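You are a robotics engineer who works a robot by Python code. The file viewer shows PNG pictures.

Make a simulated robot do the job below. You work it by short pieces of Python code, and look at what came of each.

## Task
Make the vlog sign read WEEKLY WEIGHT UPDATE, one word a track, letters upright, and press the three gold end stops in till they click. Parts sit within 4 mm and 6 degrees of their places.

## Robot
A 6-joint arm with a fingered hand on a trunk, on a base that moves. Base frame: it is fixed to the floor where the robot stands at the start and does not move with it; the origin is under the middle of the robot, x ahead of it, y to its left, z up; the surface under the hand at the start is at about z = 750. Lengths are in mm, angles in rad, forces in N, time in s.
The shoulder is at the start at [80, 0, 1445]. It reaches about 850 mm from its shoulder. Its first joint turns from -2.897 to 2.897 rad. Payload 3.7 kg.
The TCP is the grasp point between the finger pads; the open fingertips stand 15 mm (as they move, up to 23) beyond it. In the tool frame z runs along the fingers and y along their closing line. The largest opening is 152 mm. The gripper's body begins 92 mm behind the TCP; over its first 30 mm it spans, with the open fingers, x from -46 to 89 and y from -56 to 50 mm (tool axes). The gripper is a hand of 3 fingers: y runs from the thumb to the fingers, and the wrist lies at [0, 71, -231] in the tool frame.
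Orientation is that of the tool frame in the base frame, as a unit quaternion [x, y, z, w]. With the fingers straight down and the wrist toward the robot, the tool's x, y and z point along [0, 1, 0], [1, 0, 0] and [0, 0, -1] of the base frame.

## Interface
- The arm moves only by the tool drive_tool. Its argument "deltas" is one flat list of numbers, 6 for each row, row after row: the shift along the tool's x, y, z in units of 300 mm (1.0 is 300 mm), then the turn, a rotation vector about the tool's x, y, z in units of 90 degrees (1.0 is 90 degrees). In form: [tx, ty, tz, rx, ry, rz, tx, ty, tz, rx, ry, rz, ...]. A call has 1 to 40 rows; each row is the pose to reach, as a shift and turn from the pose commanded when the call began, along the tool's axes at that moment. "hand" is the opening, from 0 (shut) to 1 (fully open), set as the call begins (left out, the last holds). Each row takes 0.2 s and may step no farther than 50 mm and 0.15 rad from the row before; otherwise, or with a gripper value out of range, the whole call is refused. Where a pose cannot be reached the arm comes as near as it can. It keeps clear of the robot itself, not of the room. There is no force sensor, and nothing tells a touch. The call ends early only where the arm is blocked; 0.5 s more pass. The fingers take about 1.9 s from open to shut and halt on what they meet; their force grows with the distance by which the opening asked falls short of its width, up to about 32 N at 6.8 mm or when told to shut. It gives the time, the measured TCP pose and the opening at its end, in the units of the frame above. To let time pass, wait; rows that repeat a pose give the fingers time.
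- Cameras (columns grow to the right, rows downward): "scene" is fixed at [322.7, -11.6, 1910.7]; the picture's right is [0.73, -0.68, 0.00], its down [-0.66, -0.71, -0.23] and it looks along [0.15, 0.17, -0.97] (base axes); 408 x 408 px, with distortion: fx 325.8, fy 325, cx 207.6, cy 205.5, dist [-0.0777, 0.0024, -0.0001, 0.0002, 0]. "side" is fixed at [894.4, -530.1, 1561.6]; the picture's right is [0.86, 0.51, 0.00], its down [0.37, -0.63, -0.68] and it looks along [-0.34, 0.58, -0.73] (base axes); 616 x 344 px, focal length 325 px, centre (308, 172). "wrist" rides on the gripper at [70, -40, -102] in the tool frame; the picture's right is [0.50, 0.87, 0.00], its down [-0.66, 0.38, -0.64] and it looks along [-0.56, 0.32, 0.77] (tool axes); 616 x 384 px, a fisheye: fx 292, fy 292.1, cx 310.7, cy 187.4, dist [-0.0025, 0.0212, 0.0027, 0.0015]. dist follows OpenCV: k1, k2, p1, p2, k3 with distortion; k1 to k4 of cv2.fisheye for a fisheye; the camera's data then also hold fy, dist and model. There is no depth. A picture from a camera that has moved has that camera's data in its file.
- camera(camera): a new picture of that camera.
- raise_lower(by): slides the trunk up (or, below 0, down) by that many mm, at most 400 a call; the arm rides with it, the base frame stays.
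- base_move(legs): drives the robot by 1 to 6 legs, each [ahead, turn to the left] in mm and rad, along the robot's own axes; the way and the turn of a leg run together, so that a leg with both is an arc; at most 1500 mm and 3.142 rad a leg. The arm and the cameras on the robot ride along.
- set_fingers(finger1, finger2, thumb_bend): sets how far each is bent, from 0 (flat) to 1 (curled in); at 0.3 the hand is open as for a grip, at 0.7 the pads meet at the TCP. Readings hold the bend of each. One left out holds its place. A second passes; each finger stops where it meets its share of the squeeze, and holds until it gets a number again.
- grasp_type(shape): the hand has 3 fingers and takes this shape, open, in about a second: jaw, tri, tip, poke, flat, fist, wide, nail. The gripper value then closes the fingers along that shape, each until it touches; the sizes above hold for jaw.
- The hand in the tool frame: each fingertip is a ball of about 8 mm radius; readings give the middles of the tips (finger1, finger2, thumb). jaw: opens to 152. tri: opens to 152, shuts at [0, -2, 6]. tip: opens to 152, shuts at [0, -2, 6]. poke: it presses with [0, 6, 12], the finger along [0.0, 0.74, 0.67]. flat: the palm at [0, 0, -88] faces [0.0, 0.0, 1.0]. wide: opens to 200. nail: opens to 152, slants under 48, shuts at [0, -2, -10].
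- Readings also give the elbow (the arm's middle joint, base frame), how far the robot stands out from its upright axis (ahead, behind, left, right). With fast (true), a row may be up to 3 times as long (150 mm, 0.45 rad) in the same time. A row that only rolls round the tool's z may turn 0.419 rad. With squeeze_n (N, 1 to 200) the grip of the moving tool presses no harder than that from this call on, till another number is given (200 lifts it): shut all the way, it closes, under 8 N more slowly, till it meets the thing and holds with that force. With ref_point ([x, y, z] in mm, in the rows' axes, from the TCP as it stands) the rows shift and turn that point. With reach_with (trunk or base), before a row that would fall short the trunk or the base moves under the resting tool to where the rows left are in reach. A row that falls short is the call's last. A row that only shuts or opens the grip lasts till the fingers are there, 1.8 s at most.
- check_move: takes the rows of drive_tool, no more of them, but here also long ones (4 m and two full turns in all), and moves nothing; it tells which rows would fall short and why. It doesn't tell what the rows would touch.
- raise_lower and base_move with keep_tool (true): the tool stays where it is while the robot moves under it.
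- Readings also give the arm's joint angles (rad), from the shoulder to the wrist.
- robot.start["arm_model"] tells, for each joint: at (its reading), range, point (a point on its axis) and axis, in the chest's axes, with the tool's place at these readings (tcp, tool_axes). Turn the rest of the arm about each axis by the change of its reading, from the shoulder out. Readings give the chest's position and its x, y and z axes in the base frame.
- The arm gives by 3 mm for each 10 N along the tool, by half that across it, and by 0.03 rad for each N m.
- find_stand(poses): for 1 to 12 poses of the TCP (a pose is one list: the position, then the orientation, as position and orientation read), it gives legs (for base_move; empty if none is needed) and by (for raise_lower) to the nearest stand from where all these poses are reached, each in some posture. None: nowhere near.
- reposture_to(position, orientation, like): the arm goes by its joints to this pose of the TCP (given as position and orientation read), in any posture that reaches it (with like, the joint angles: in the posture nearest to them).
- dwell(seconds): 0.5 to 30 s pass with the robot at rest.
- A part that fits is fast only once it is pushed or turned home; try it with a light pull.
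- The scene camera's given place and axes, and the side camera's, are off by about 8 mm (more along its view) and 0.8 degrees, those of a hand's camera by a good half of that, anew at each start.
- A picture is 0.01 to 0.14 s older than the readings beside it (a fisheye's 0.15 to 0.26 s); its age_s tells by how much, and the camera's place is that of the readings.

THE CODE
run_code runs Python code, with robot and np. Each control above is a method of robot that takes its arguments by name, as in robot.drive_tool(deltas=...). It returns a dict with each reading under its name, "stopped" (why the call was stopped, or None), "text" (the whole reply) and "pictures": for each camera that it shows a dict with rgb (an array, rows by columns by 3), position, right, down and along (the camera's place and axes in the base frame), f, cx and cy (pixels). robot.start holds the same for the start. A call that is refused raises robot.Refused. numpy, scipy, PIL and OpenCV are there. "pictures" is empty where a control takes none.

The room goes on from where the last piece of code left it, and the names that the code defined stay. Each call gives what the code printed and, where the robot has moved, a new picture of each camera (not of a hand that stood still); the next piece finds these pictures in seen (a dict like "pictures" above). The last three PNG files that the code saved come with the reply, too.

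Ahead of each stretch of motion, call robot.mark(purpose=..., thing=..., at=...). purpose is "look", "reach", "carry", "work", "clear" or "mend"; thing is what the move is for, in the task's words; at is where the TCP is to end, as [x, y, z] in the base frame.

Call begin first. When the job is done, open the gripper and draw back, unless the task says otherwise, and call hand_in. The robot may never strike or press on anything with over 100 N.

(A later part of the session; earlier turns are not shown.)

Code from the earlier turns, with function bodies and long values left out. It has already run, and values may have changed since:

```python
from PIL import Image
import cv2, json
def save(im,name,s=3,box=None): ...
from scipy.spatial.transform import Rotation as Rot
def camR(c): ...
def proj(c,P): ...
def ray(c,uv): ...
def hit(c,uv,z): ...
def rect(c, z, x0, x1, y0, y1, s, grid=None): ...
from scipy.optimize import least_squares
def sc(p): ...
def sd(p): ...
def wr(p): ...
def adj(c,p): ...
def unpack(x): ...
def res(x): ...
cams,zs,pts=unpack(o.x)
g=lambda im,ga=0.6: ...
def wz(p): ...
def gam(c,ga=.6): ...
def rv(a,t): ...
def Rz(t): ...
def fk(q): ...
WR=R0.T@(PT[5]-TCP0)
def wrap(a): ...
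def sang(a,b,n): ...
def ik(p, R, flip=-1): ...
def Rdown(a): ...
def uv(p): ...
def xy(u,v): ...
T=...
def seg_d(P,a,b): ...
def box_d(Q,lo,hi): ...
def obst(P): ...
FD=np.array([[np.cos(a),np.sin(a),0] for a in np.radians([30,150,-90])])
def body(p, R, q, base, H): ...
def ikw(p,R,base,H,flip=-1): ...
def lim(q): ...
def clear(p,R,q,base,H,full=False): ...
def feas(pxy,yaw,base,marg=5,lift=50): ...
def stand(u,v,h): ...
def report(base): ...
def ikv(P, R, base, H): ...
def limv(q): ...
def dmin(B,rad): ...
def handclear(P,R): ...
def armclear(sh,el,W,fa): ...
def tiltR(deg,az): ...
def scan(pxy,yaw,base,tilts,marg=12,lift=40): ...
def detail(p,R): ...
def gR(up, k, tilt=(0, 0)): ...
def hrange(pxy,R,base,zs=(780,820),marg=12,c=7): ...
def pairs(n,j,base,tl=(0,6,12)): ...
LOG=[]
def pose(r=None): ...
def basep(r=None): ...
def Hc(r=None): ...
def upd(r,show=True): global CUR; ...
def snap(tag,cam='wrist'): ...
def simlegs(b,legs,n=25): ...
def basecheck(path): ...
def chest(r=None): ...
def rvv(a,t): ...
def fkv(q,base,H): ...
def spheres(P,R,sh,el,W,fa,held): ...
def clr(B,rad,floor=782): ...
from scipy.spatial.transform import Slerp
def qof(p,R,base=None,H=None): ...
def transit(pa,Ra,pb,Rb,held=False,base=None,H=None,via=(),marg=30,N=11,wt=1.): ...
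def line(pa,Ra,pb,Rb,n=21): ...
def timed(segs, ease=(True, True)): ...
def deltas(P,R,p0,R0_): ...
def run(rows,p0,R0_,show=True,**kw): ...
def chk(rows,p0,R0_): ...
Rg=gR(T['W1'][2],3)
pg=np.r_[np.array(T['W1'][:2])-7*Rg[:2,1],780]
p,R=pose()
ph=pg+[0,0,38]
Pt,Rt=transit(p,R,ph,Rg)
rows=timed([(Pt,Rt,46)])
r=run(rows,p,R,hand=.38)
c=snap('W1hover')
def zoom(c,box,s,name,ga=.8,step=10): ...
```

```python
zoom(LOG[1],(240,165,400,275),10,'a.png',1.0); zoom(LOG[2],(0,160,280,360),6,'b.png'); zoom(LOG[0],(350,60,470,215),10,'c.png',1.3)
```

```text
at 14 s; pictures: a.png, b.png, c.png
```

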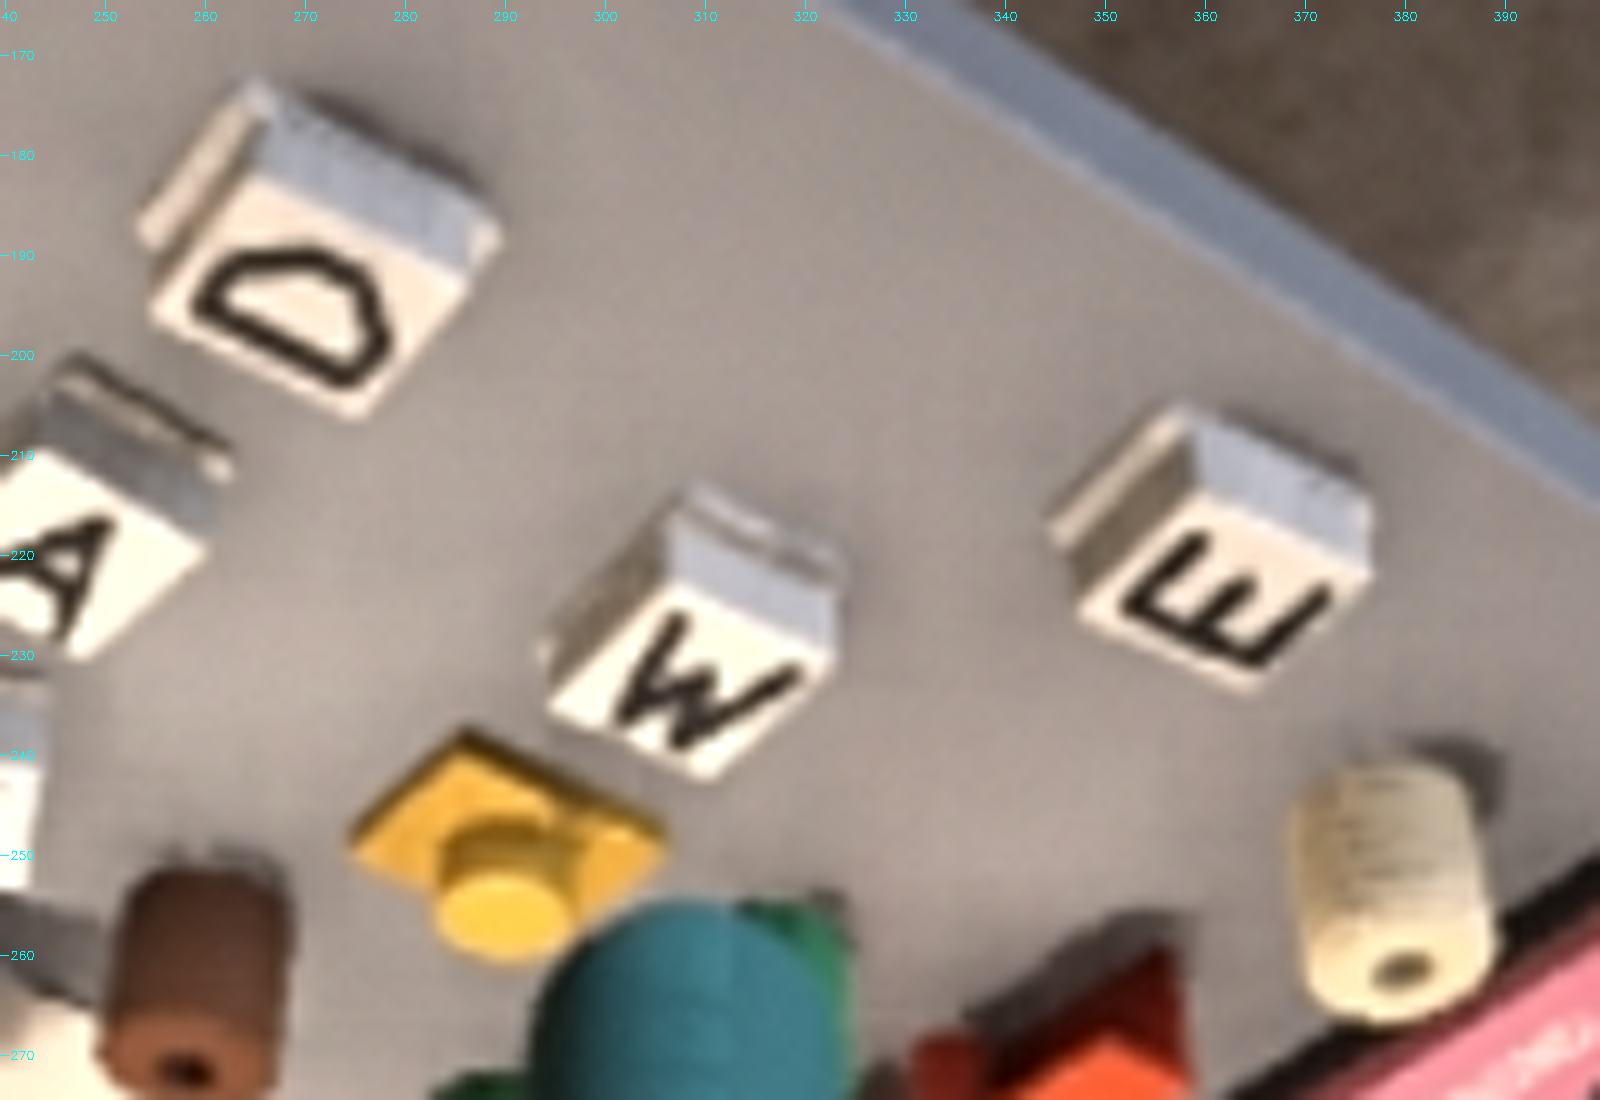

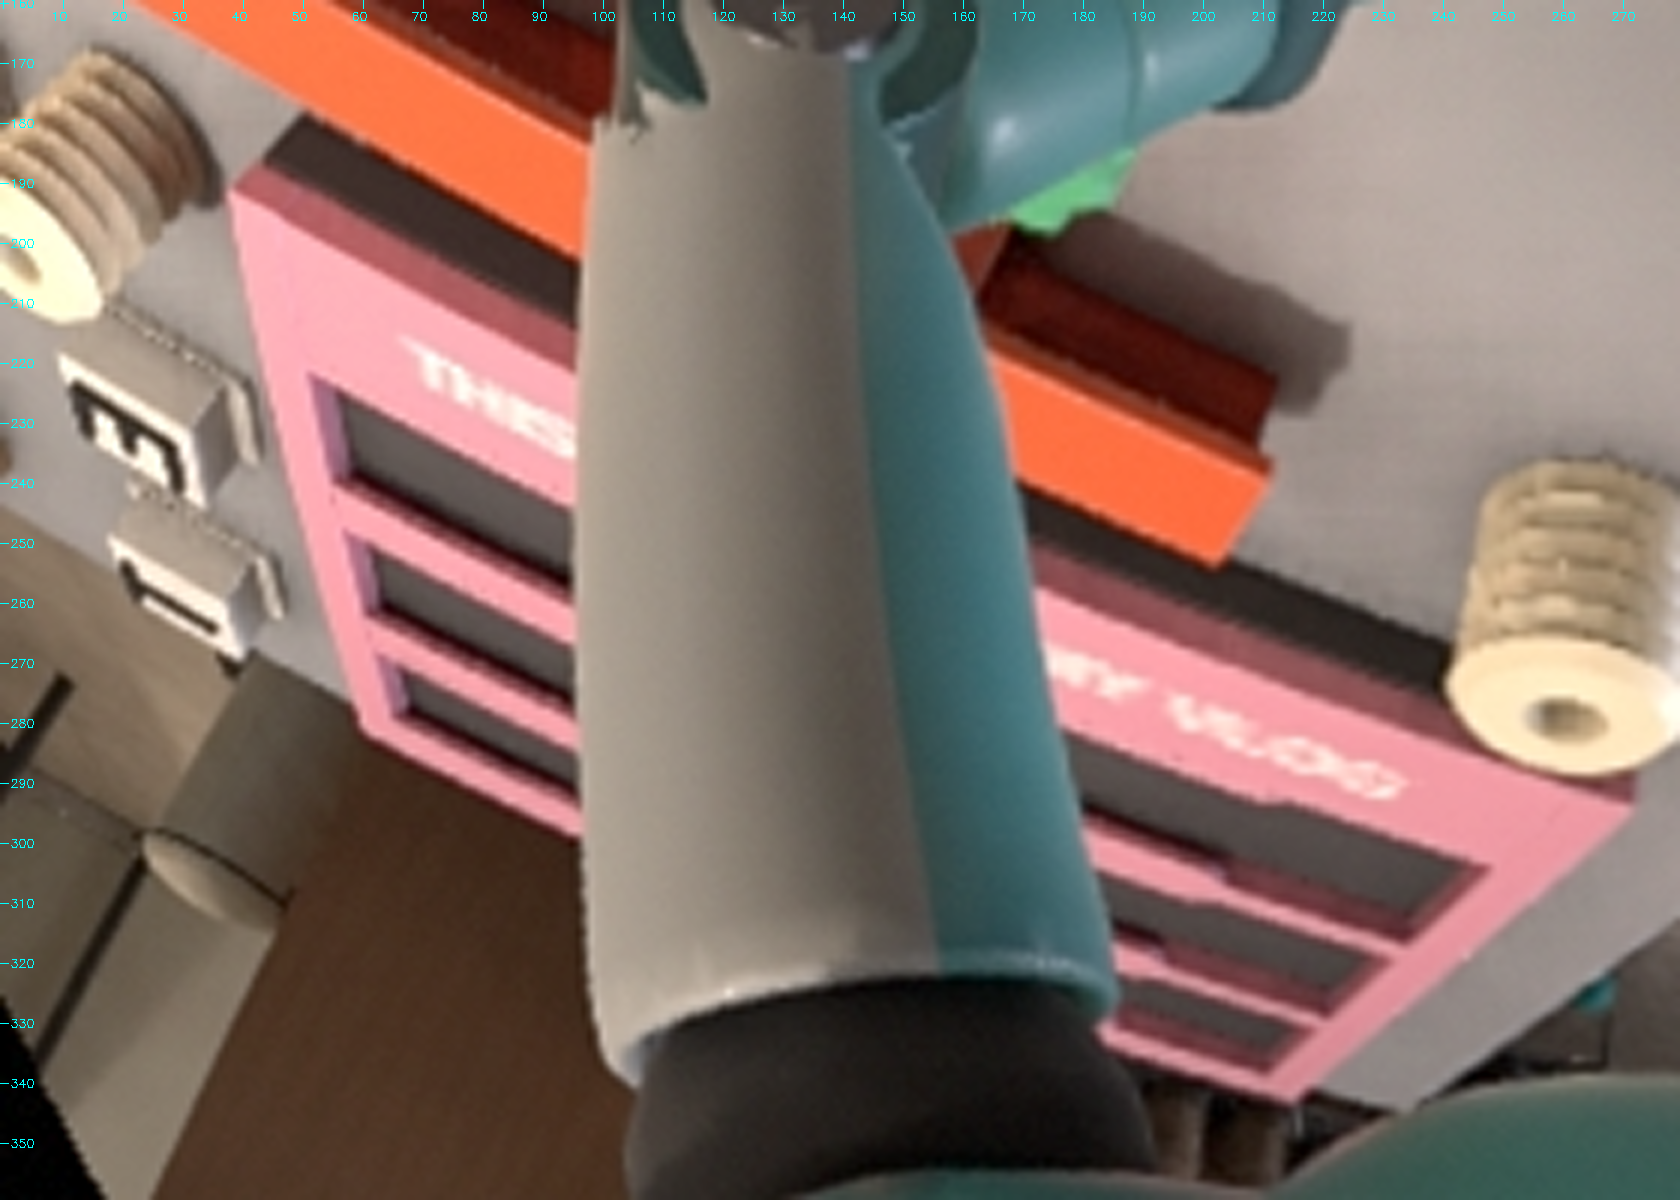

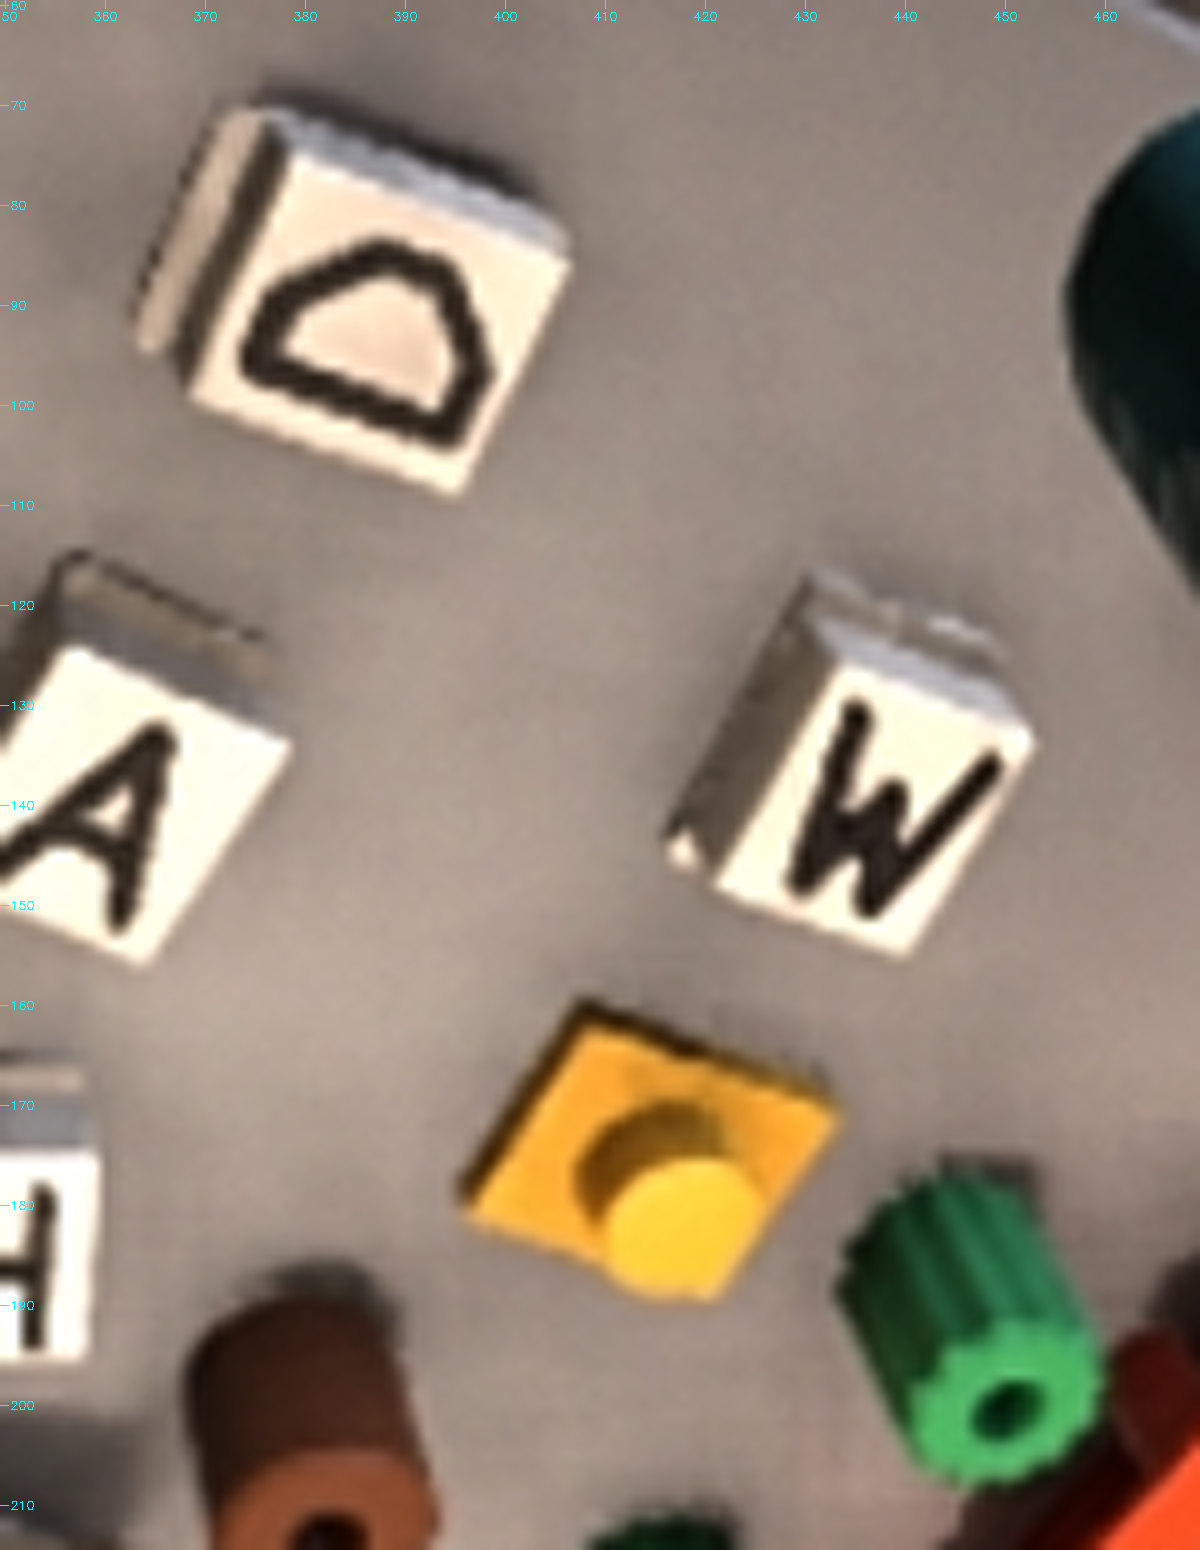

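```python
c30,s30,c40,s40=np.cos(np.pi/6),.5,np.cos(np.radians(40)),np.sin(np.radians(40))
MR=np.array([[s30,c30,0],[-c40*c30,c40*s30,-s40],[-s40*c30,s40*s30,c40]]); MP=np.array([69.7,-40.25,-102.3])
def toolpose(c):
    if '_tp' in c: return c['_tp']
    p1,R1=pose(c['rd']); R2=Rot.from_matrix(camR(c).T@MR).as_matrix()
    R=Rot.from_matrix([R1,R2]).mean().as_matrix(); c['_tp']=((p1+c['position']-R@MP)/2,R); return c['_tp']
PAR={}; PRI={}; OBS=[]; EXTRA=[]
def par(n,v,s): PAR[n]=np.atleast_1d(np.array(v,float)); PRI[n]=(PAR[n].copy(),np.broadcast_to(np.array(s,float),PAR[n].shape).copy())
par('mount',np.zeros(6),[3,3,3,.006,.006,.006]); par('zt',750,5)
par('tile',[33,37,20,46,4],[3,3,3,3,2])  # w, l, h, foot length, foot thickness
par('stop',[38,47,5,22],[3,3,2,4])
par('sign',[560,551,np.radians(191.3)],[10,10,.05]); par('sdim',[268,217,9,17],[10,10,3,3]) # W,H,floor,top
par('trk',[14,43,47.5,56,40,38.5,255],[4,5,2,3,3,2,8]) # right margin, top margin, pocket height, pitch, pocket width, slot height, left end
def vtool(i,X=None):
    X=X or PAR; p,R=toolpose(LOG[i]); d=X.get('v%d'%i,np.zeros(6)); return p+d[:3],Rot.from_rotvec(d[3:]).as_matrix()@R
def camat(p,R,X=None):
    X=X or PAR; m=X['mount']; A=MR@Rot.from_rotvec(m[3:]).as_matrix().T@R.T
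    c={k:LOG[0][k] for k in('f','fy','cx','cy','dist','model')}; c.update(position=p+R@(MP+m[:3]),right=A[0],down=A[1],along=A[2]); return c
def vcam(i,X=None):
    if i<0: i+=len(LOG)
    c=camat(*vtool(i,X),X); c['rgb']=LOG[i]['rgb']; return c
def loc(o,a,b,z): # o=(x,y,up angle); a to the right, b up
    return np.array([o[0]+a*np.sin(o[2])+b*np.cos(o[2]),o[1]-a*np.cos(o[2])+b*np.sin(o[2]),z])
CN=dict(TL=(-1,1),TR=(1,1),BR=(1,-1),BL=(-1,-1))
def tpt(n,k): return lambda X: loc(X[n],CN[k][0]*X['tile'][0]/2,CN[k][1]*X['tile'][1]/2,X['zt'][0]+X['tile'][2])
def fpt(n,k): return lambda X: loc(X[n],CN[k][0]*X['tile'][0]/2,CN[k][1]*X['tile'][1]/2,X['zt'][0]+X['tile'][4])
def spt(n,k): return lambda X: loc(X[n],CN[k][0]*X['stop'][0]/2,CN[k][1]*X['stop'][1]/2,X['zt'][0]+X['stop'][2])
def kpt(n): return lambda X: loc(X[n],0,0,X['zt'][0]+X['stop'][3])
def gpt(k,lv=2): return lambda X: loc(X['sign'],(CN[k][0]-1)/2*X['sdim'][0],(CN[k][1]-1)/2*X['sdim'][1],X['zt'][0]+[0,*X['sdim'][2:]][lv])
def ppt(j,k,lv=2):
    def f(X):
        t=X['trk']; b=-t[1]-t[2]/2-j*t[3]
        a,h=(-t[0],t[2]) if k[1]=='R' else (-t[6],t[5])
        return loc(X['sign'],a,b+CN[k][1]*h/2,X['zt'][0]+[0,*X['sdim'][2:]][lv])
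    return f
def free(n): return lambda X: X[n]
def ob(i,f,px,s=.5):
    if 'v%d'%i not in PAR: par('v%d'%i,np.zeros(6),[.5,.5,.5,.0015,.0015,.0015])
    OBS.append((i,f,np.array(px,float),s))
def solve(show=True,names=None):
    ks=list(PAR) if names is None else names; sz=np.cumsum([0]+[len(PAR[k]) for k in ks])
    def un(x):
        X=dict(PAR); X.update({k:x[a:b] for k,a,b in zip(ks,sz[:-1],sz[1:])}); return X
    vs=sorted({o[0] for o in OBS}); by={i:[o for o in OBS if o[0]==i] for i in vs}
    def f(x):
        X=un(x); r=[]
        for i in vs:
            r.append(((proj(vcam(i,X),np.array([o[1](X) for o in by[i]]))-np.array([o[2] for o in by[i]]))/np.array([o[3] for o in by[i]])[:,None]).ravel())
        return np.concatenate(r+[e(X) for e in EXTRA]+[(X[k]-PRI[k][0])/PRI[k][1] for k in ks])
    sc_=np.concatenate([PRI[k][1] for k in ks])
    o=least_squares(f,np.concatenate([PAR[k] for k in ks]),x_scale=sc_,loss='soft_l1',f_scale=2); PAR.update(un(o.x))
    sd_=np.sqrt(np.diag(np.linalg.inv(o.jac.T@o.jac)))
    n=2*len(OBS); print('rms',np.sqrt(np.mean(o.fun[:n]**2)))
    al=[x for i in vs for x in by[i]]
    for x,r in zip(al,o.fun[:n].reshape(-1,2)):
        if np.abs(r).max()>2.5: print('  outlier',x[0],x[2],r*x[3])
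    if show:
        for k,a,b in zip(ks,sz[:-1],sz[1:]):
            if show is True or k in show: print(k,PAR[k],'+-',sd_[a:b])
for n in('W1','D','E1','A','S1'): par(n,[T[n][0],T[n][1],np.radians(T[n][2])],[10,10,.2])
for n in('c1','g1','b4'): par(n,pts[n],10)
Z=lambda b,s: (lambda X,Y:(b[0]+X/s-.5,b[1]+Y/s-.5))
z=Z((350,60),10)
for f,q in[(tpt('D','TR'),(295,152)),(tpt('D','BR'),(574,262)),(tpt('D','BL'),(461,496)),(tpt('D','TL'),(188,398)),(tpt('W1','TL'),(845,662)),(tpt('W1','TR'),(1040,740)),(tpt('W1','BR'),(908,958)),(tpt('W1','BL'),(714,887)),
 (tpt('A','TL'),(68,645)),(tpt('A','TR'),(294,741)),(tpt('A','BR'),(148,968)),(spt('S1','BL'),(592,1020)),(spt('S1','TL'),(843,1113)),(spt('S1','BR'),(464,1213)),(kpt('S1'),(684,1231)),(free('g1'),(1009,1411)),(free('b4'),(331,1541))]: ob(0,f,z(*q))
ob(0,gpt('BR'),wr((1480,466)),1)
z=Z((240,165),10)
for f,q in[(tpt('D','TR'),(262,176)),(tpt('D','BR'),(468,284)),(tpt('D','BL'),(358,422)),(tpt('D','TL'),(148,316)),(tpt('W1','TL'),(675,580)),(tpt('W1','TR'),(838,655)),(tpt('W1','BR'),(712,783)),(tpt('W1','BL'),(546,708)),
 (tpt('E1','TR'),(1198,492)),(tpt('E1','BR'),(1376,575)),(tpt('E1','BL'),(1255,694)),(tpt('E1','TL'),(1075,616)),(tpt('A','TR'),(210,549)),(tpt('A','BR'),(82,662)),(spt('S1','BL'),(465,747)),(spt('S1','TL'),(672,847)),(spt('S1','BR'),(348,851)),(kpt('S1'),(502,917)),(free('c1'),(1403,970)),(free('b4'),(183,1072))]: ob(1,f,z(*q))
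z=Z((310,215),8)
for f,q in[(gpt('TR'),(775,305)),(gpt('TR',0),(768,253)),(ppt(0,'TR'),(843,392)),(ppt(0,'BR'),(950,448)),(ppt(1,'TR'),(963,457)),(ppt(1,'BR'),(1052,507)),(gpt('BL'),(553,897)),(ppt(0,'TL'),(218,765)),(ppt(0,'BL'),(307,797)),(ppt(2,'BL'),(550,867))]: ob(1,f,z(*q),.7)
for f,q in[(tpt('W1','BL'),(302.5,94.3)),(tpt('W1','TL'),(358,124.5)),(tpt('W1','TR'),(329.3,163.3)),(tpt('W1','BR'),(277.3,139)),(tpt('D','BL'),(423.3,44.5)),(tpt('D','BR'),(463.3,78.3)),(tpt('D','TR'),(501,31.2)),(fpt('D','BL'),(414.3,38.3)),
 (tpt('E1','TL'),(348,205.7)),(tpt('E1','TR'),(383.7,218.5)),(tpt('E1','BR'),(357.5,245.8)),(fpt('E1','TR'),(380.7,205.5)),(free('c1'),(260.6,279.5)),(free('g1'),wr((161,312))),(free('b4'),wr((276,22))),(spt('S1','BR'),(196.8,38.5)),(spt('S1','BL'),(255.3,64.5)),(spt('S1','TR'),(172.8,101.8)),(kpt('S1'),(203.3,91.7))]: ob(2,f,q)
z=Z((0,160),6)
for f,q in[(gpt('TR'),(1637,803)),(gpt('TL'),(230,190)),(gpt('TL',1),(262,162)),(gpt('TL',0),(303,113)),(gpt('BL'),(362,733)),(gpt('BR'),(1290,1107)),(ppt(0,'TR'),(1492,867)),(ppt(0,'BR'),(1405,947)),(ppt(0,'BR',1),(1408,922)),(ppt(1,'TR'),(1392,960)),(ppt(1,'BR'),(1328,1022)),(ppt(2,'TR'),(1320,1030)),(ppt(2,'BR'),(1268,1078)),(ppt(0,'TL'),(307,372)),(ppt(0,'BL'),(333,480)),(ppt(1,'TL'),(345,527)),(ppt(2,'TL'),(373,653))]: ob(2,f,z(*q),.7)
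solve()
print(proj(camat(np.zeros(3),np.eye(3)),np.r_[FD*37+[0,0,6],FD*84+[0,0,6]]))
```

```text
rms 6.683135543472707
  outlier 0 [450.4 200.6] [-28.879  31.978]
  outlier 2 [196.8  38.5] [ 0.134 -1.56 ]
mount [ 0.9    0.378 -2.263  0.006 -0.005 -0.006] +- [0.968 0.984 2.625 0.002 0.002 0.004]
zt [748.333] +- [2.735]
tile [33.622 37.936 18.032 46.     2.423] +- [0.244 0.247 0.921 3.    1.009]
stop [39.207 47.425  5.872 20.85 ] +- [0.443 0.534 1.033 1.115]
sign [564.02  553.2     3.331] +- [1.452 1.224 0.005]
sdim [269.881 218.958  12.491  19.588] +- [1.462 2.123 0.967 0.814]
trk [ 11.811  40.786  48.8    57.213  40.     38.665 258.792] +- [0.683 1.197 1.204 0.76  3.    1.24  1.41 ]
W1 [392.585 454.982   1.81 ] +- [0.795 0.749 0.007]
D [289.46  470.212   3.363] +- [0.67  0.692 0.007]
E1 [434.896 535.739   3.431] +- [0.777 0.748 0.011]
A [301.008 396.805   1.681] +- [0.912 0.914 0.015]
S1 [416.206 387.076   0.209] +- [1.132 0.958 0.008]
c1 [524.145 511.976 785.284] +- [1.423 1.107 2.741]
g1 [501.783 309.216 773.739] +- [12.777  6.508 11.08 ]
b4 [400.088 318.557 784.197] +- [1.788 1.76  3.397]
v0 [-0.199 -0.033 -0.151 -0.     0.001  0.   ] +- [0.493 0.475 0.481 0.001 0.001 0.001]
v1 [ 0.175  0.049 -0.166  0.     0.001  0.002] +- [0.491 0.475 0.466 0.001 0.001 0.002]
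v2 [-0.065  0.013  0.4    0.002 -0.    -0.002] +- [0.496 0.495 0.502 0.002 0.001 0.001]
[[382.59  135.184]
 [309.499 222.007]
 [237.51  133.917]
 [476.551  94.53 ]
 [309.282 269.44 ]
 [144.823  91.812]]
at 14 s; pictures: none, as the robot has not moved
```

```python
OBS[:]=[o for o in OBS if not(o[0]==2 and abs(o[2][0]-wr((161,312))[0])<.01)]
from scipy.ndimage import map_coordinates, gaussian_filter
def capedge(c,cen,a0,a1,r0=10,r1=36):
    im=c['rgb'].astype(float); ch=gaussian_filter(im[...,0]-.5*(im[...,1]+im[...,2])+.25*im[...,0],.6); out=[]
    for a in np.radians(np.arange(a0,a1+1,8)):
        r=np.arange(r0,r1,.1); x=cen[0]+r*np.cos(a); y=cen[1]+r*np.sin(a); v=map_coordinates(ch,[y,x],order=3); i=np.argmax(np.gradient(v)); out.append((x[i],y[i]))
    return np.array(out)
CAPS=[(1,0,(477,90),165,350),(1,2,(142,83),200,380),(0,1,(308,272),170,370),(2,0,(385,131),95,275),(2,2,(235,131),-95,80),(2,1,(308,222),160,380)]
CE=[capedge(LOG[i],cen,a0,a1) for i,f,cen,a0,a1 in CAPS]
par('cap',[10.5,7,8,0,.8],[2,3,1.5,.4,.4]) # radius, corner radius, end, slant open, slant at r=37
def capres(X):
    c=camat(np.zeros(3),np.eye(3),X); rho,rc,e,s0,s1=X['cap']; out=[]
    for (i,f,*_),E in zip(CAPS,CE):
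        r,s=(84,s0) if i<2 else (36.9,s1); cen=FD[f]*r+[0,0,6]; ax=-FD[f]*np.sin(s)+np.array([0,0,np.cos(s)])
        d=ray(c,E); t0=d@(cen-c['position']); P=c['position']+d[:,None]*(t0[:,None]+np.linspace(-14,14,57))[...,None]-cen
        h=P@ax; rr=np.linalg.norm(P-h[...,None]*ax,axis=-1); a=rr-(rho-rc); b=np.maximum(h-(e-rc),-12-h)
        out.append((np.hypot(np.maximum(a,0),np.maximum(b,0))+np.minimum(np.maximum(a,b),0)-rc).min(1)/.5)
    return np.concatenate(out)
EXTRA.append(capres); solve(); print(np.std(capres(PAR))*.5)
ims=[]
for (i,f,cen,*_),E in zip(CAPS,CE):
    b=(cen[0]-35,cen[1]-35,cen[0]+35,cen[1]+35); im=zoom(LOG[i],b,7,None)
    for x,y in E: cv2.circle(im,(int((x-b[0]+.5)*7),int((y-b[1]+.5)*7)),2,(255,0,0),-1)
    q=proj(camat(np.zeros(3),np.eye(3)),FD[f]*(84 if i<2 else 36.9)+[0,0,6]); cv2.circle(im,(int((q[0]-b[0]+.5)*7),int((q[1]-b[1]+.5)*7)),4,(255,255,0),-1); ims.append(im)
Image.fromarray(np.vstack([np.hstack(ims[:3]),np.hstack(ims[3:])])).save('a.png')
# knuckle pins (thumb) : intersect with the plane 8 mm off the finger's plane
c=camat(np.zeros(3),np.eye(3))
for nm,q in[('dist37',(534,328)),('prox37',(336,393)),('dist84',(324,237)),('prox84',(273,392))]:
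    d=ray(c,wr(q))[0]; print(nm,[c['position']+d*(x-c['position'][0])/d[0] for x in(8,11)])
```

```text
rms 0.6666586628148978
  outlier 2 [196.8  38.5] [ 0.16  -1.491]
mount [-1.682  1.735 -1.783  0.006 -0.002 -0.012] +- [0.251 0.237 0.391 0.002 0.002 0.001]
zt [748.062] +- [1.194]
tile [33.496 37.793 18.412 46.     2.802] +- [0.216 0.217 0.895 3.    0.985]
stop [39.195 47.345  5.737 20.736] +- [0.423 0.511 1.027 1.11 ]
sign [564.302 554.981   3.337] +- [1.293 0.92  0.003]
sdim [269.117 217.958  12.359  19.371] +- [1.281 1.982 0.96  0.805]
trk [ 11.91   40.461  48.541  56.839  40.     38.462 257.899] +- [0.68  1.172 1.182 0.729 3.    1.22  1.236]
W1 [393.833 456.279   1.815] +- [0.56  0.513 0.006]
D [290.978 470.957   3.368] +- [0.433 0.514 0.006]
E1 [435.54  536.828   3.436] +- [0.655 0.597 0.01 ]
A [302.874 397.879   1.689] +- [0.586 0.688 0.015]
S1 [417.978 388.68    0.214] +- [0.781 0.585 0.007]
c1 [524.544 513.608 785.091] +- [1.296 0.815 1.128]
g1 [475.834 398.906 787.852] +- [7.052 3.    6.597]
b4 [402.694 319.663 783.023] +- [1.385 1.437 2.297]
v0 [ 0.096  0.639 -0.351  0.001  0.001  0.002] +- [0.431 0.494 0.502 0.001 0.001 0.001]
v1 [-0.131 -0.071 -0.198 -0.     0.002  0.001] +- [0.441 0.462 0.469 0.001 0.001 0.001]
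v2 [-0.041 -0.608  0.679  0.001 -0.001 -0.003] +- [0.438 0.537 0.549 0.002 0.001 0.002]
cap [10.233 10.001  8.332 -0.095  1.167] +- [0.107 0.773 0.328 0.044 0.157]
0.48398972167321763
dist37 [array([  8.   , -44.389, -14.475]), array([ 11.   , -44.095, -18.954])]
prox37 [array([  8.   , -61.597, -43.324]), array([ 11.   , -60.444, -46.361])]
dist84 [array([  8.   , -79.327, -15.71 ]), array([ 11.   , -77.287, -20.127])]
prox84 [array([  8.   , -67.88 , -47.422]), array([ 11.   , -66.412, -50.254])]
at 14 s; pictures: a.png
```

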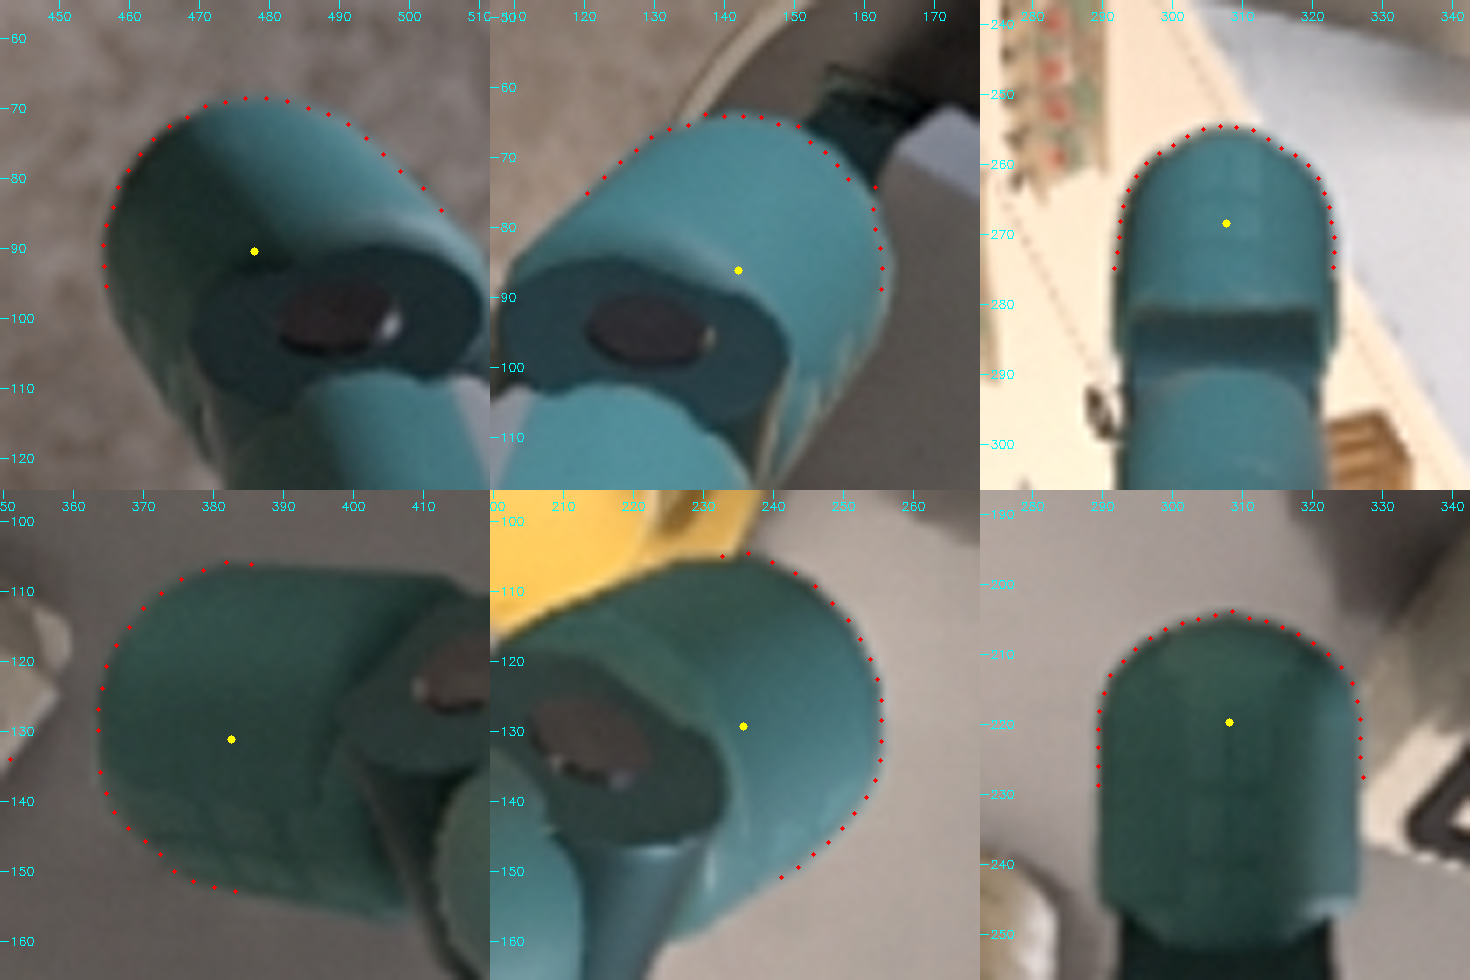

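```python
par('cap',[10.5,10.5,8,8,0,2.5],[2,2,2,3,2,.6]) # half width, half thickness, end, rounding length, offset outward, exponent
def capres(X):
    c=camat(np.zeros(3),np.eye(3),X); wl,wt,e,rl,o,ex=X['cap']; out=[]
    for (i,f,*_),E in zip(CAPS,CE):
        r,s=(84,-.22) if i<2 else (36.9,.35); cen=FD[f]*r+[0,0,6]; ax=-FD[f]*np.sin(s)+np.array([0,0,np.cos(s)]); ou=FD[f]*np.cos(s)+np.array([0,0,np.sin(s)]); la=np.cross(ax,ou)
        d=ray(c,E); t0=d@(cen-c['position']); P=c['position']+d[:,None]*(t0[:,None]+np.linspace(-14,14,113))[...,None]-cen
        h=P@ax; rr=np.hypot(P@la/wl,(P@ou-o)/wt); b=np.maximum(np.maximum(h-(e-rl),-12-h),0)/rl
        out.append((((rr**ex+b**ex)**(1/ex)-1)*10).min(1)/.8)
    return np.concatenate(out)
EXTRA[:]=[capres]; solve(); print(np.std(capres(PAR))*.8, (capres(PAR)*.8).round(1))
```

```text
rms 0.6546154336099727
  outlier 2 [196.8  38.5] [ 0.145 -1.467]
mount [ 0.201  1.041 -4.276  0.007 -0.004 -0.01 ] +- [0.648 0.356 0.62  0.002 0.002 0.002]
zt [749.958] +- [1.269]
tile [33.606 37.906 18.313 46.     2.648] +- [0.22  0.221 0.903 3.    0.994]
stop [39.334 47.503  5.727 20.757] +- [0.427 0.515 1.024 1.109]
sign [564.249 554.552   3.336] +- [1.299 0.935 0.003]
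sdim [270.103 218.636  12.54   19.585] +- [1.313 2.008 0.964 0.808]
trk [ 11.934  40.635  48.736  57.122  40.     38.521 258.919] +- [0.685 1.181 1.193 0.738 3.    1.22  1.273]
W1 [393.054 455.893   1.813] +- [0.611 0.47  0.006]
D [289.895 470.779   3.366] +- [0.537 0.469 0.006]
E1 [435.062 536.68    3.435] +- [0.668 0.578 0.01 ]
A [301.814 397.489   1.686] +- [0.675 0.648 0.015]
S1 [417.135 388.002   0.213] +- [0.843 0.551 0.007]
c1 [524.4   513.24  787.044] +- [1.297 0.817 1.198]
g1 [476.23  397.838 788.721] +- [7.046 3.045 6.605]
b4 [401.454 319.    785.369] +- [1.476 1.43  2.397]
v0 [-0.142  0.009 -0.238 -0.     0.001  0.001] +- [0.442 0.447 0.483 0.001 0.001 0.001]
v1 [-0.158 -0.049 -0.193 -0.     0.001  0.001] +- [0.448 0.457 0.467 0.001 0.001 0.001]
v2 [ 0.241 -0.001  0.471  0.002 -0.    -0.003] +- [0.467 0.48  0.505 0.002 0.001 0.002]
cap [10.417 10.647  7.658 10.943  2.392  2.805] +- [0.205 0.267 0.782 2.078 0.508 0.525]
0.4541108711104678 [ 0.2  0.1  0.2  0.1 -0.1  0.  -0.1 -0.1 -0.1 -0.1 -0.2 -0.1 -0.2 -0.2 -0.2 -0.2 -0.4 -0.3 -0.2 -0.3 -0.3 -0.2  0.3  0.4  0.1 -0.1 -0.1 -0.1  0.1  0.  -0.1
  0.2 -0.   0.   0.1 -0.   0.3 -0.2 -0.2 -0.3 -0.3  0.7 -0.  -0.2 -0.2 -0.2 -0.2  0.2  0.1  0.   0.1  0.2  0.2  0.2  0.1 -0.1 -0.2  0.   0.2  0.2  0.2  0.1
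 -0.2 -0.4 -0.2 -0.1 -0.  -0.2 -0.1 -0.3 -0.2 -0.2 -0.3 -1.4 -0.9 -0.4 -0.2 -0.4 -0.4 -0.1  0.  -0.1 -0.2  4.6 -0.4 -0.3 -0.3 -0.1 -0.  -0.   0.1  0.1  0.2
  0.2  0.3  0.1 -0.2  0.1 -0.  -0.  -0.1 -0.1 -0.1 -0.1 -0.  -0.  -0.  -0.   0.1  0.2  0.3  0.3  0.3  0.2  0.2  0.2  0.3  0.1 -0.1  0.   0.1  0.2  0.3  0.3
  0.4  0.1  0.   0.  -0.   0.  -0.   0.1  0.3 -0.  -0.  -0.1 -0.1 -0.1 -0.   0.1  0.3  0.2  0.1  0.1 -0.   0.2]
at 14 s; pictures: none, as the robot has not moved
```

```python
def handmodel(rs=(34,34,34)):
    Hs=[];Hn=[]
    for i,(d,r) in enumerate(zip(FD,rs)):
        rd=np.interp(r,[8,37,84],[22,44,79]); rk=np.interp(r,[8,37,84],[50,61,67.5])
        for rr,z,rad in[(r+1,5.5,9),((r+rd)/2+1,-5,10.5),(rd,-16,10.5),((rd+rk)/2,-30,10.5),(rk,-44,12),((2*rk+36)/3,-60,12),((rk+72)/3,-76,12)]: Hs.append(np.r_[d*rr+[0,0,z],rad]); Hn.append('f%d_%d'%(i,z))
    for z in(-104,-128):
        for a in np.arange(12)*np.pi/6: Hs.append([34*np.cos(a),34*np.sin(a),z,16]); Hn.append('body%d'%z)
    Hs+=[[72,-41,-106,19],[60,-34,-130,14]]; Hn+=['cam','brk']
    for t in np.linspace(0,1,4): Hs.append(np.r_[np.array([0,5,-152])*(1-t)+WR*t,38+8*t]); Hn.append('fl%.1f'%t)
    return np.array(Hs),Hn
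HS,HN=handmodel()
HELD=np.array([[x,y+7,11,10] for x in(-14,14) for y in(-14,14)],float)
ZG=770.3
def curve(pa,Ra,pb,Rb,n=25,f=.55):
    # lateral part and turn done in the first f of the way, then straight
    s=np.linspace(0,1,n); w=np.clip(s/f,0,1); w=w*w*(3-2*w)
    P=np.c_[pa[:2]+(pb[:2]-pa[:2])*w[:,None],pa[2]+(pb[2]-pa[2])*s]
    return P,Slerp([0,1],Rot.from_matrix([Ra,Rb]))(w).as_matrix()
def grip(n=8):
    r=upd(robot.drive_tool(deltas=[0]*6,hand=0,squeeze_n=n)); print('tips',r['fingertips'],r['bend']); return r
p,R=vtool(2); o=PAR['W1']; Rg=gR(np.degrees(o[2]),3); pg=np.r_[o[:2]-6*Rg[:2,1],ZG]
rows=timed([(*curve(p,R,pg,Rg),16)]); print(len(rows[0]),pg)
robot.mark(purpose='reach',thing='letter W',at=[float(x) for x in pg])
r=run(rows,p,R,hand=50/152); c=snap('W1down'); grip(8); c2=snap('W1grip')
Image.fromarray(np.vstack([zoom(c,(180,60,440,260),4,None),zoom(c2,(180,60,440,260),4,None)])).save('a.png')
```

```text
4 [394.494 450.068 770.3  ]
t 15.4 stop None p [395.8 448.3 771.9] yaw 103.67 tilt 0.11 grip 50.6 H 1445.5 q [-0.803  0.339  0.     0.84  -0.433 -1.731 -0.648]
t 17.2 stop None p [396.  448.2 772. ] yaw 103.67 tilt 0.16 grip 28.2 H 1445.5 q [-0.803  0.337  0.     0.841 -0.433 -1.731 -0.648]
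tips [[22.7, 12.7, 5.6], [-23.0, 13.2, 6.1], [-0.1, -12.5, 3.5]] [0.61, 0.61, 0.66]
at 17 s; pictures: scene, wrist, side, a.png
```

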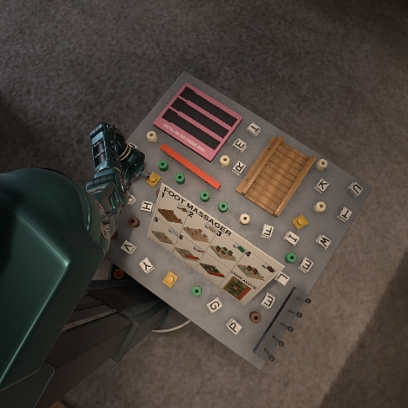

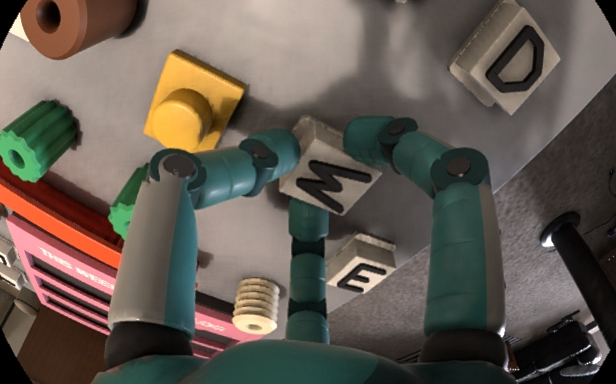

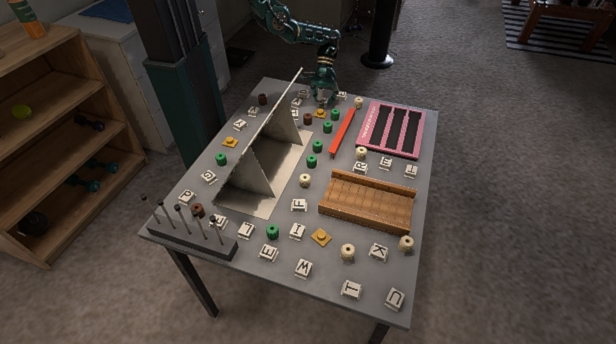

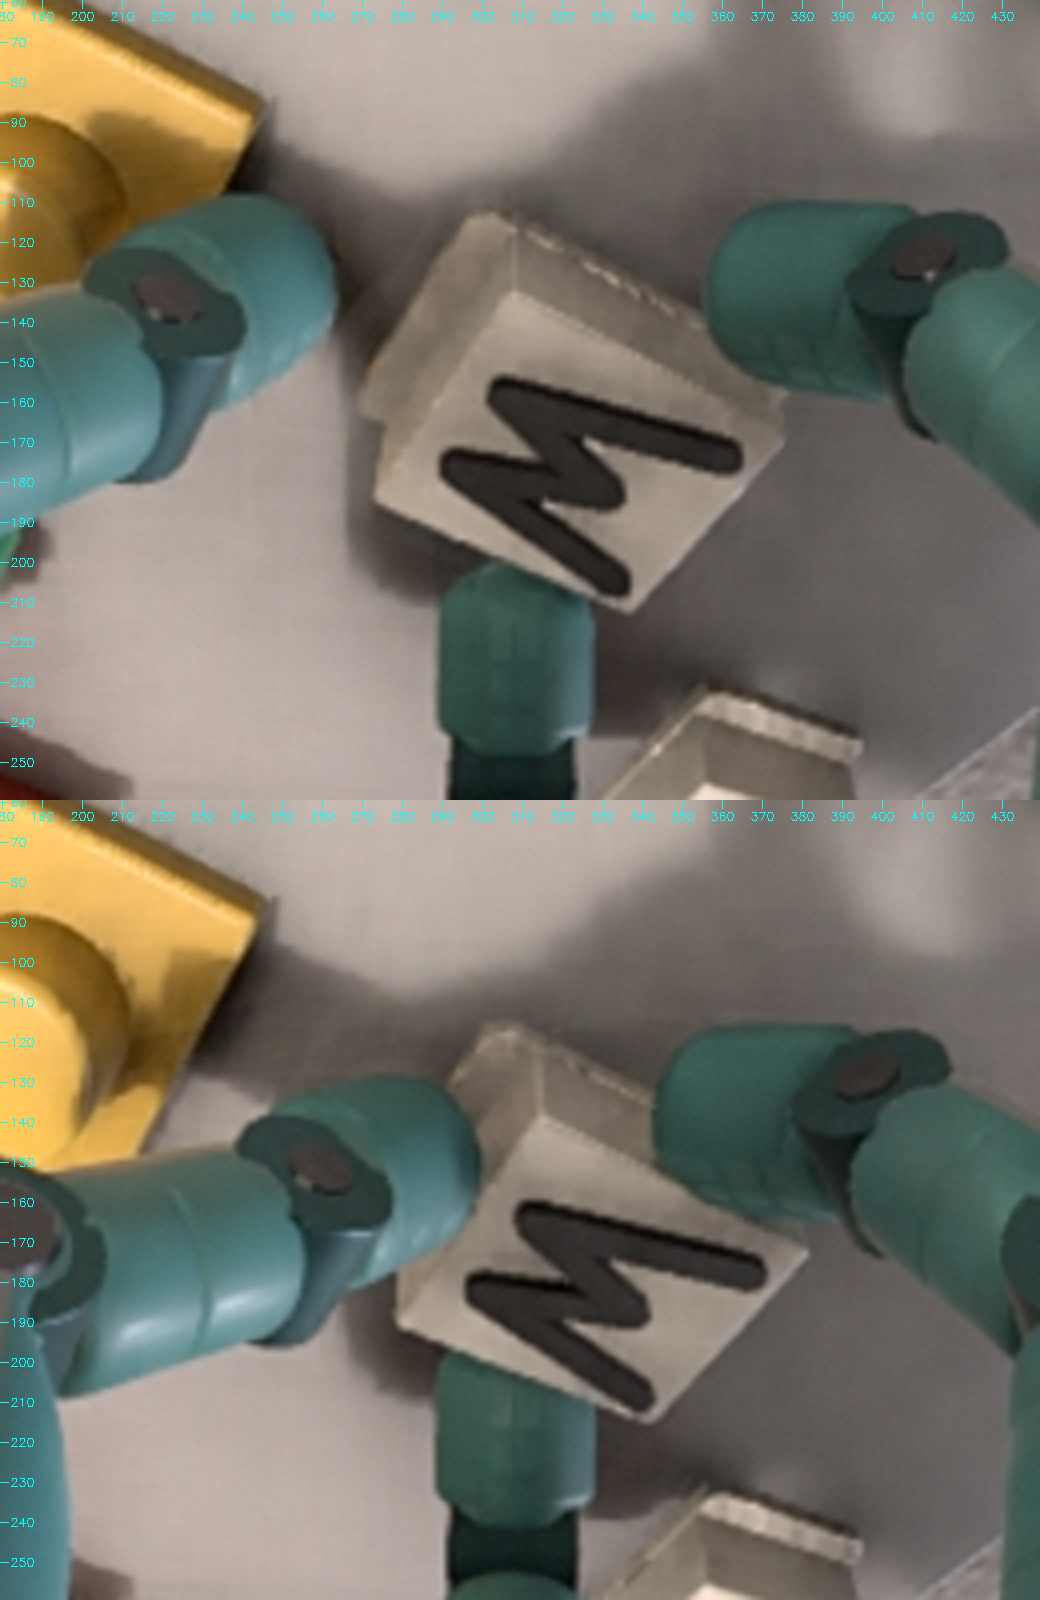

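```python
zoom(LOG[3],(130,0,580,130),3.6,'a.png'); zoom(LOG[3],(220,220,410,345),8,'b.png')
Image.fromarray(np.hstack([zoom(LOG[3],(262,105,392,222),7,None),zoom(LOG[4],(262,105,392,222),7,None)])).save('c.png')
for i in(2,3,4):
    c=LOG[i]; p1,R1=pose(c['rd']); R2=camR(c).T@MR
    print(i,p1,c['position']-R2@MP,fkv(np.array([c['rd']['joint angles']]),chest(c['rd']),Hc(c['rd']))[0])
```

```text
2 [391.4 448.3 816.9] [391.358 448.534 817.93 ] [[391.761 447.67  818.052]]
3 [395.8 448.3 771.9] [395.798 450.026 771.143] [[394.984 449.255 772.188]]
4 [396.  448.2 772. ] [395.938 449.826 771.268] [[394.546 448.373 771.721]]
at 17 s; pictures: a.png, b.png, c.png
```

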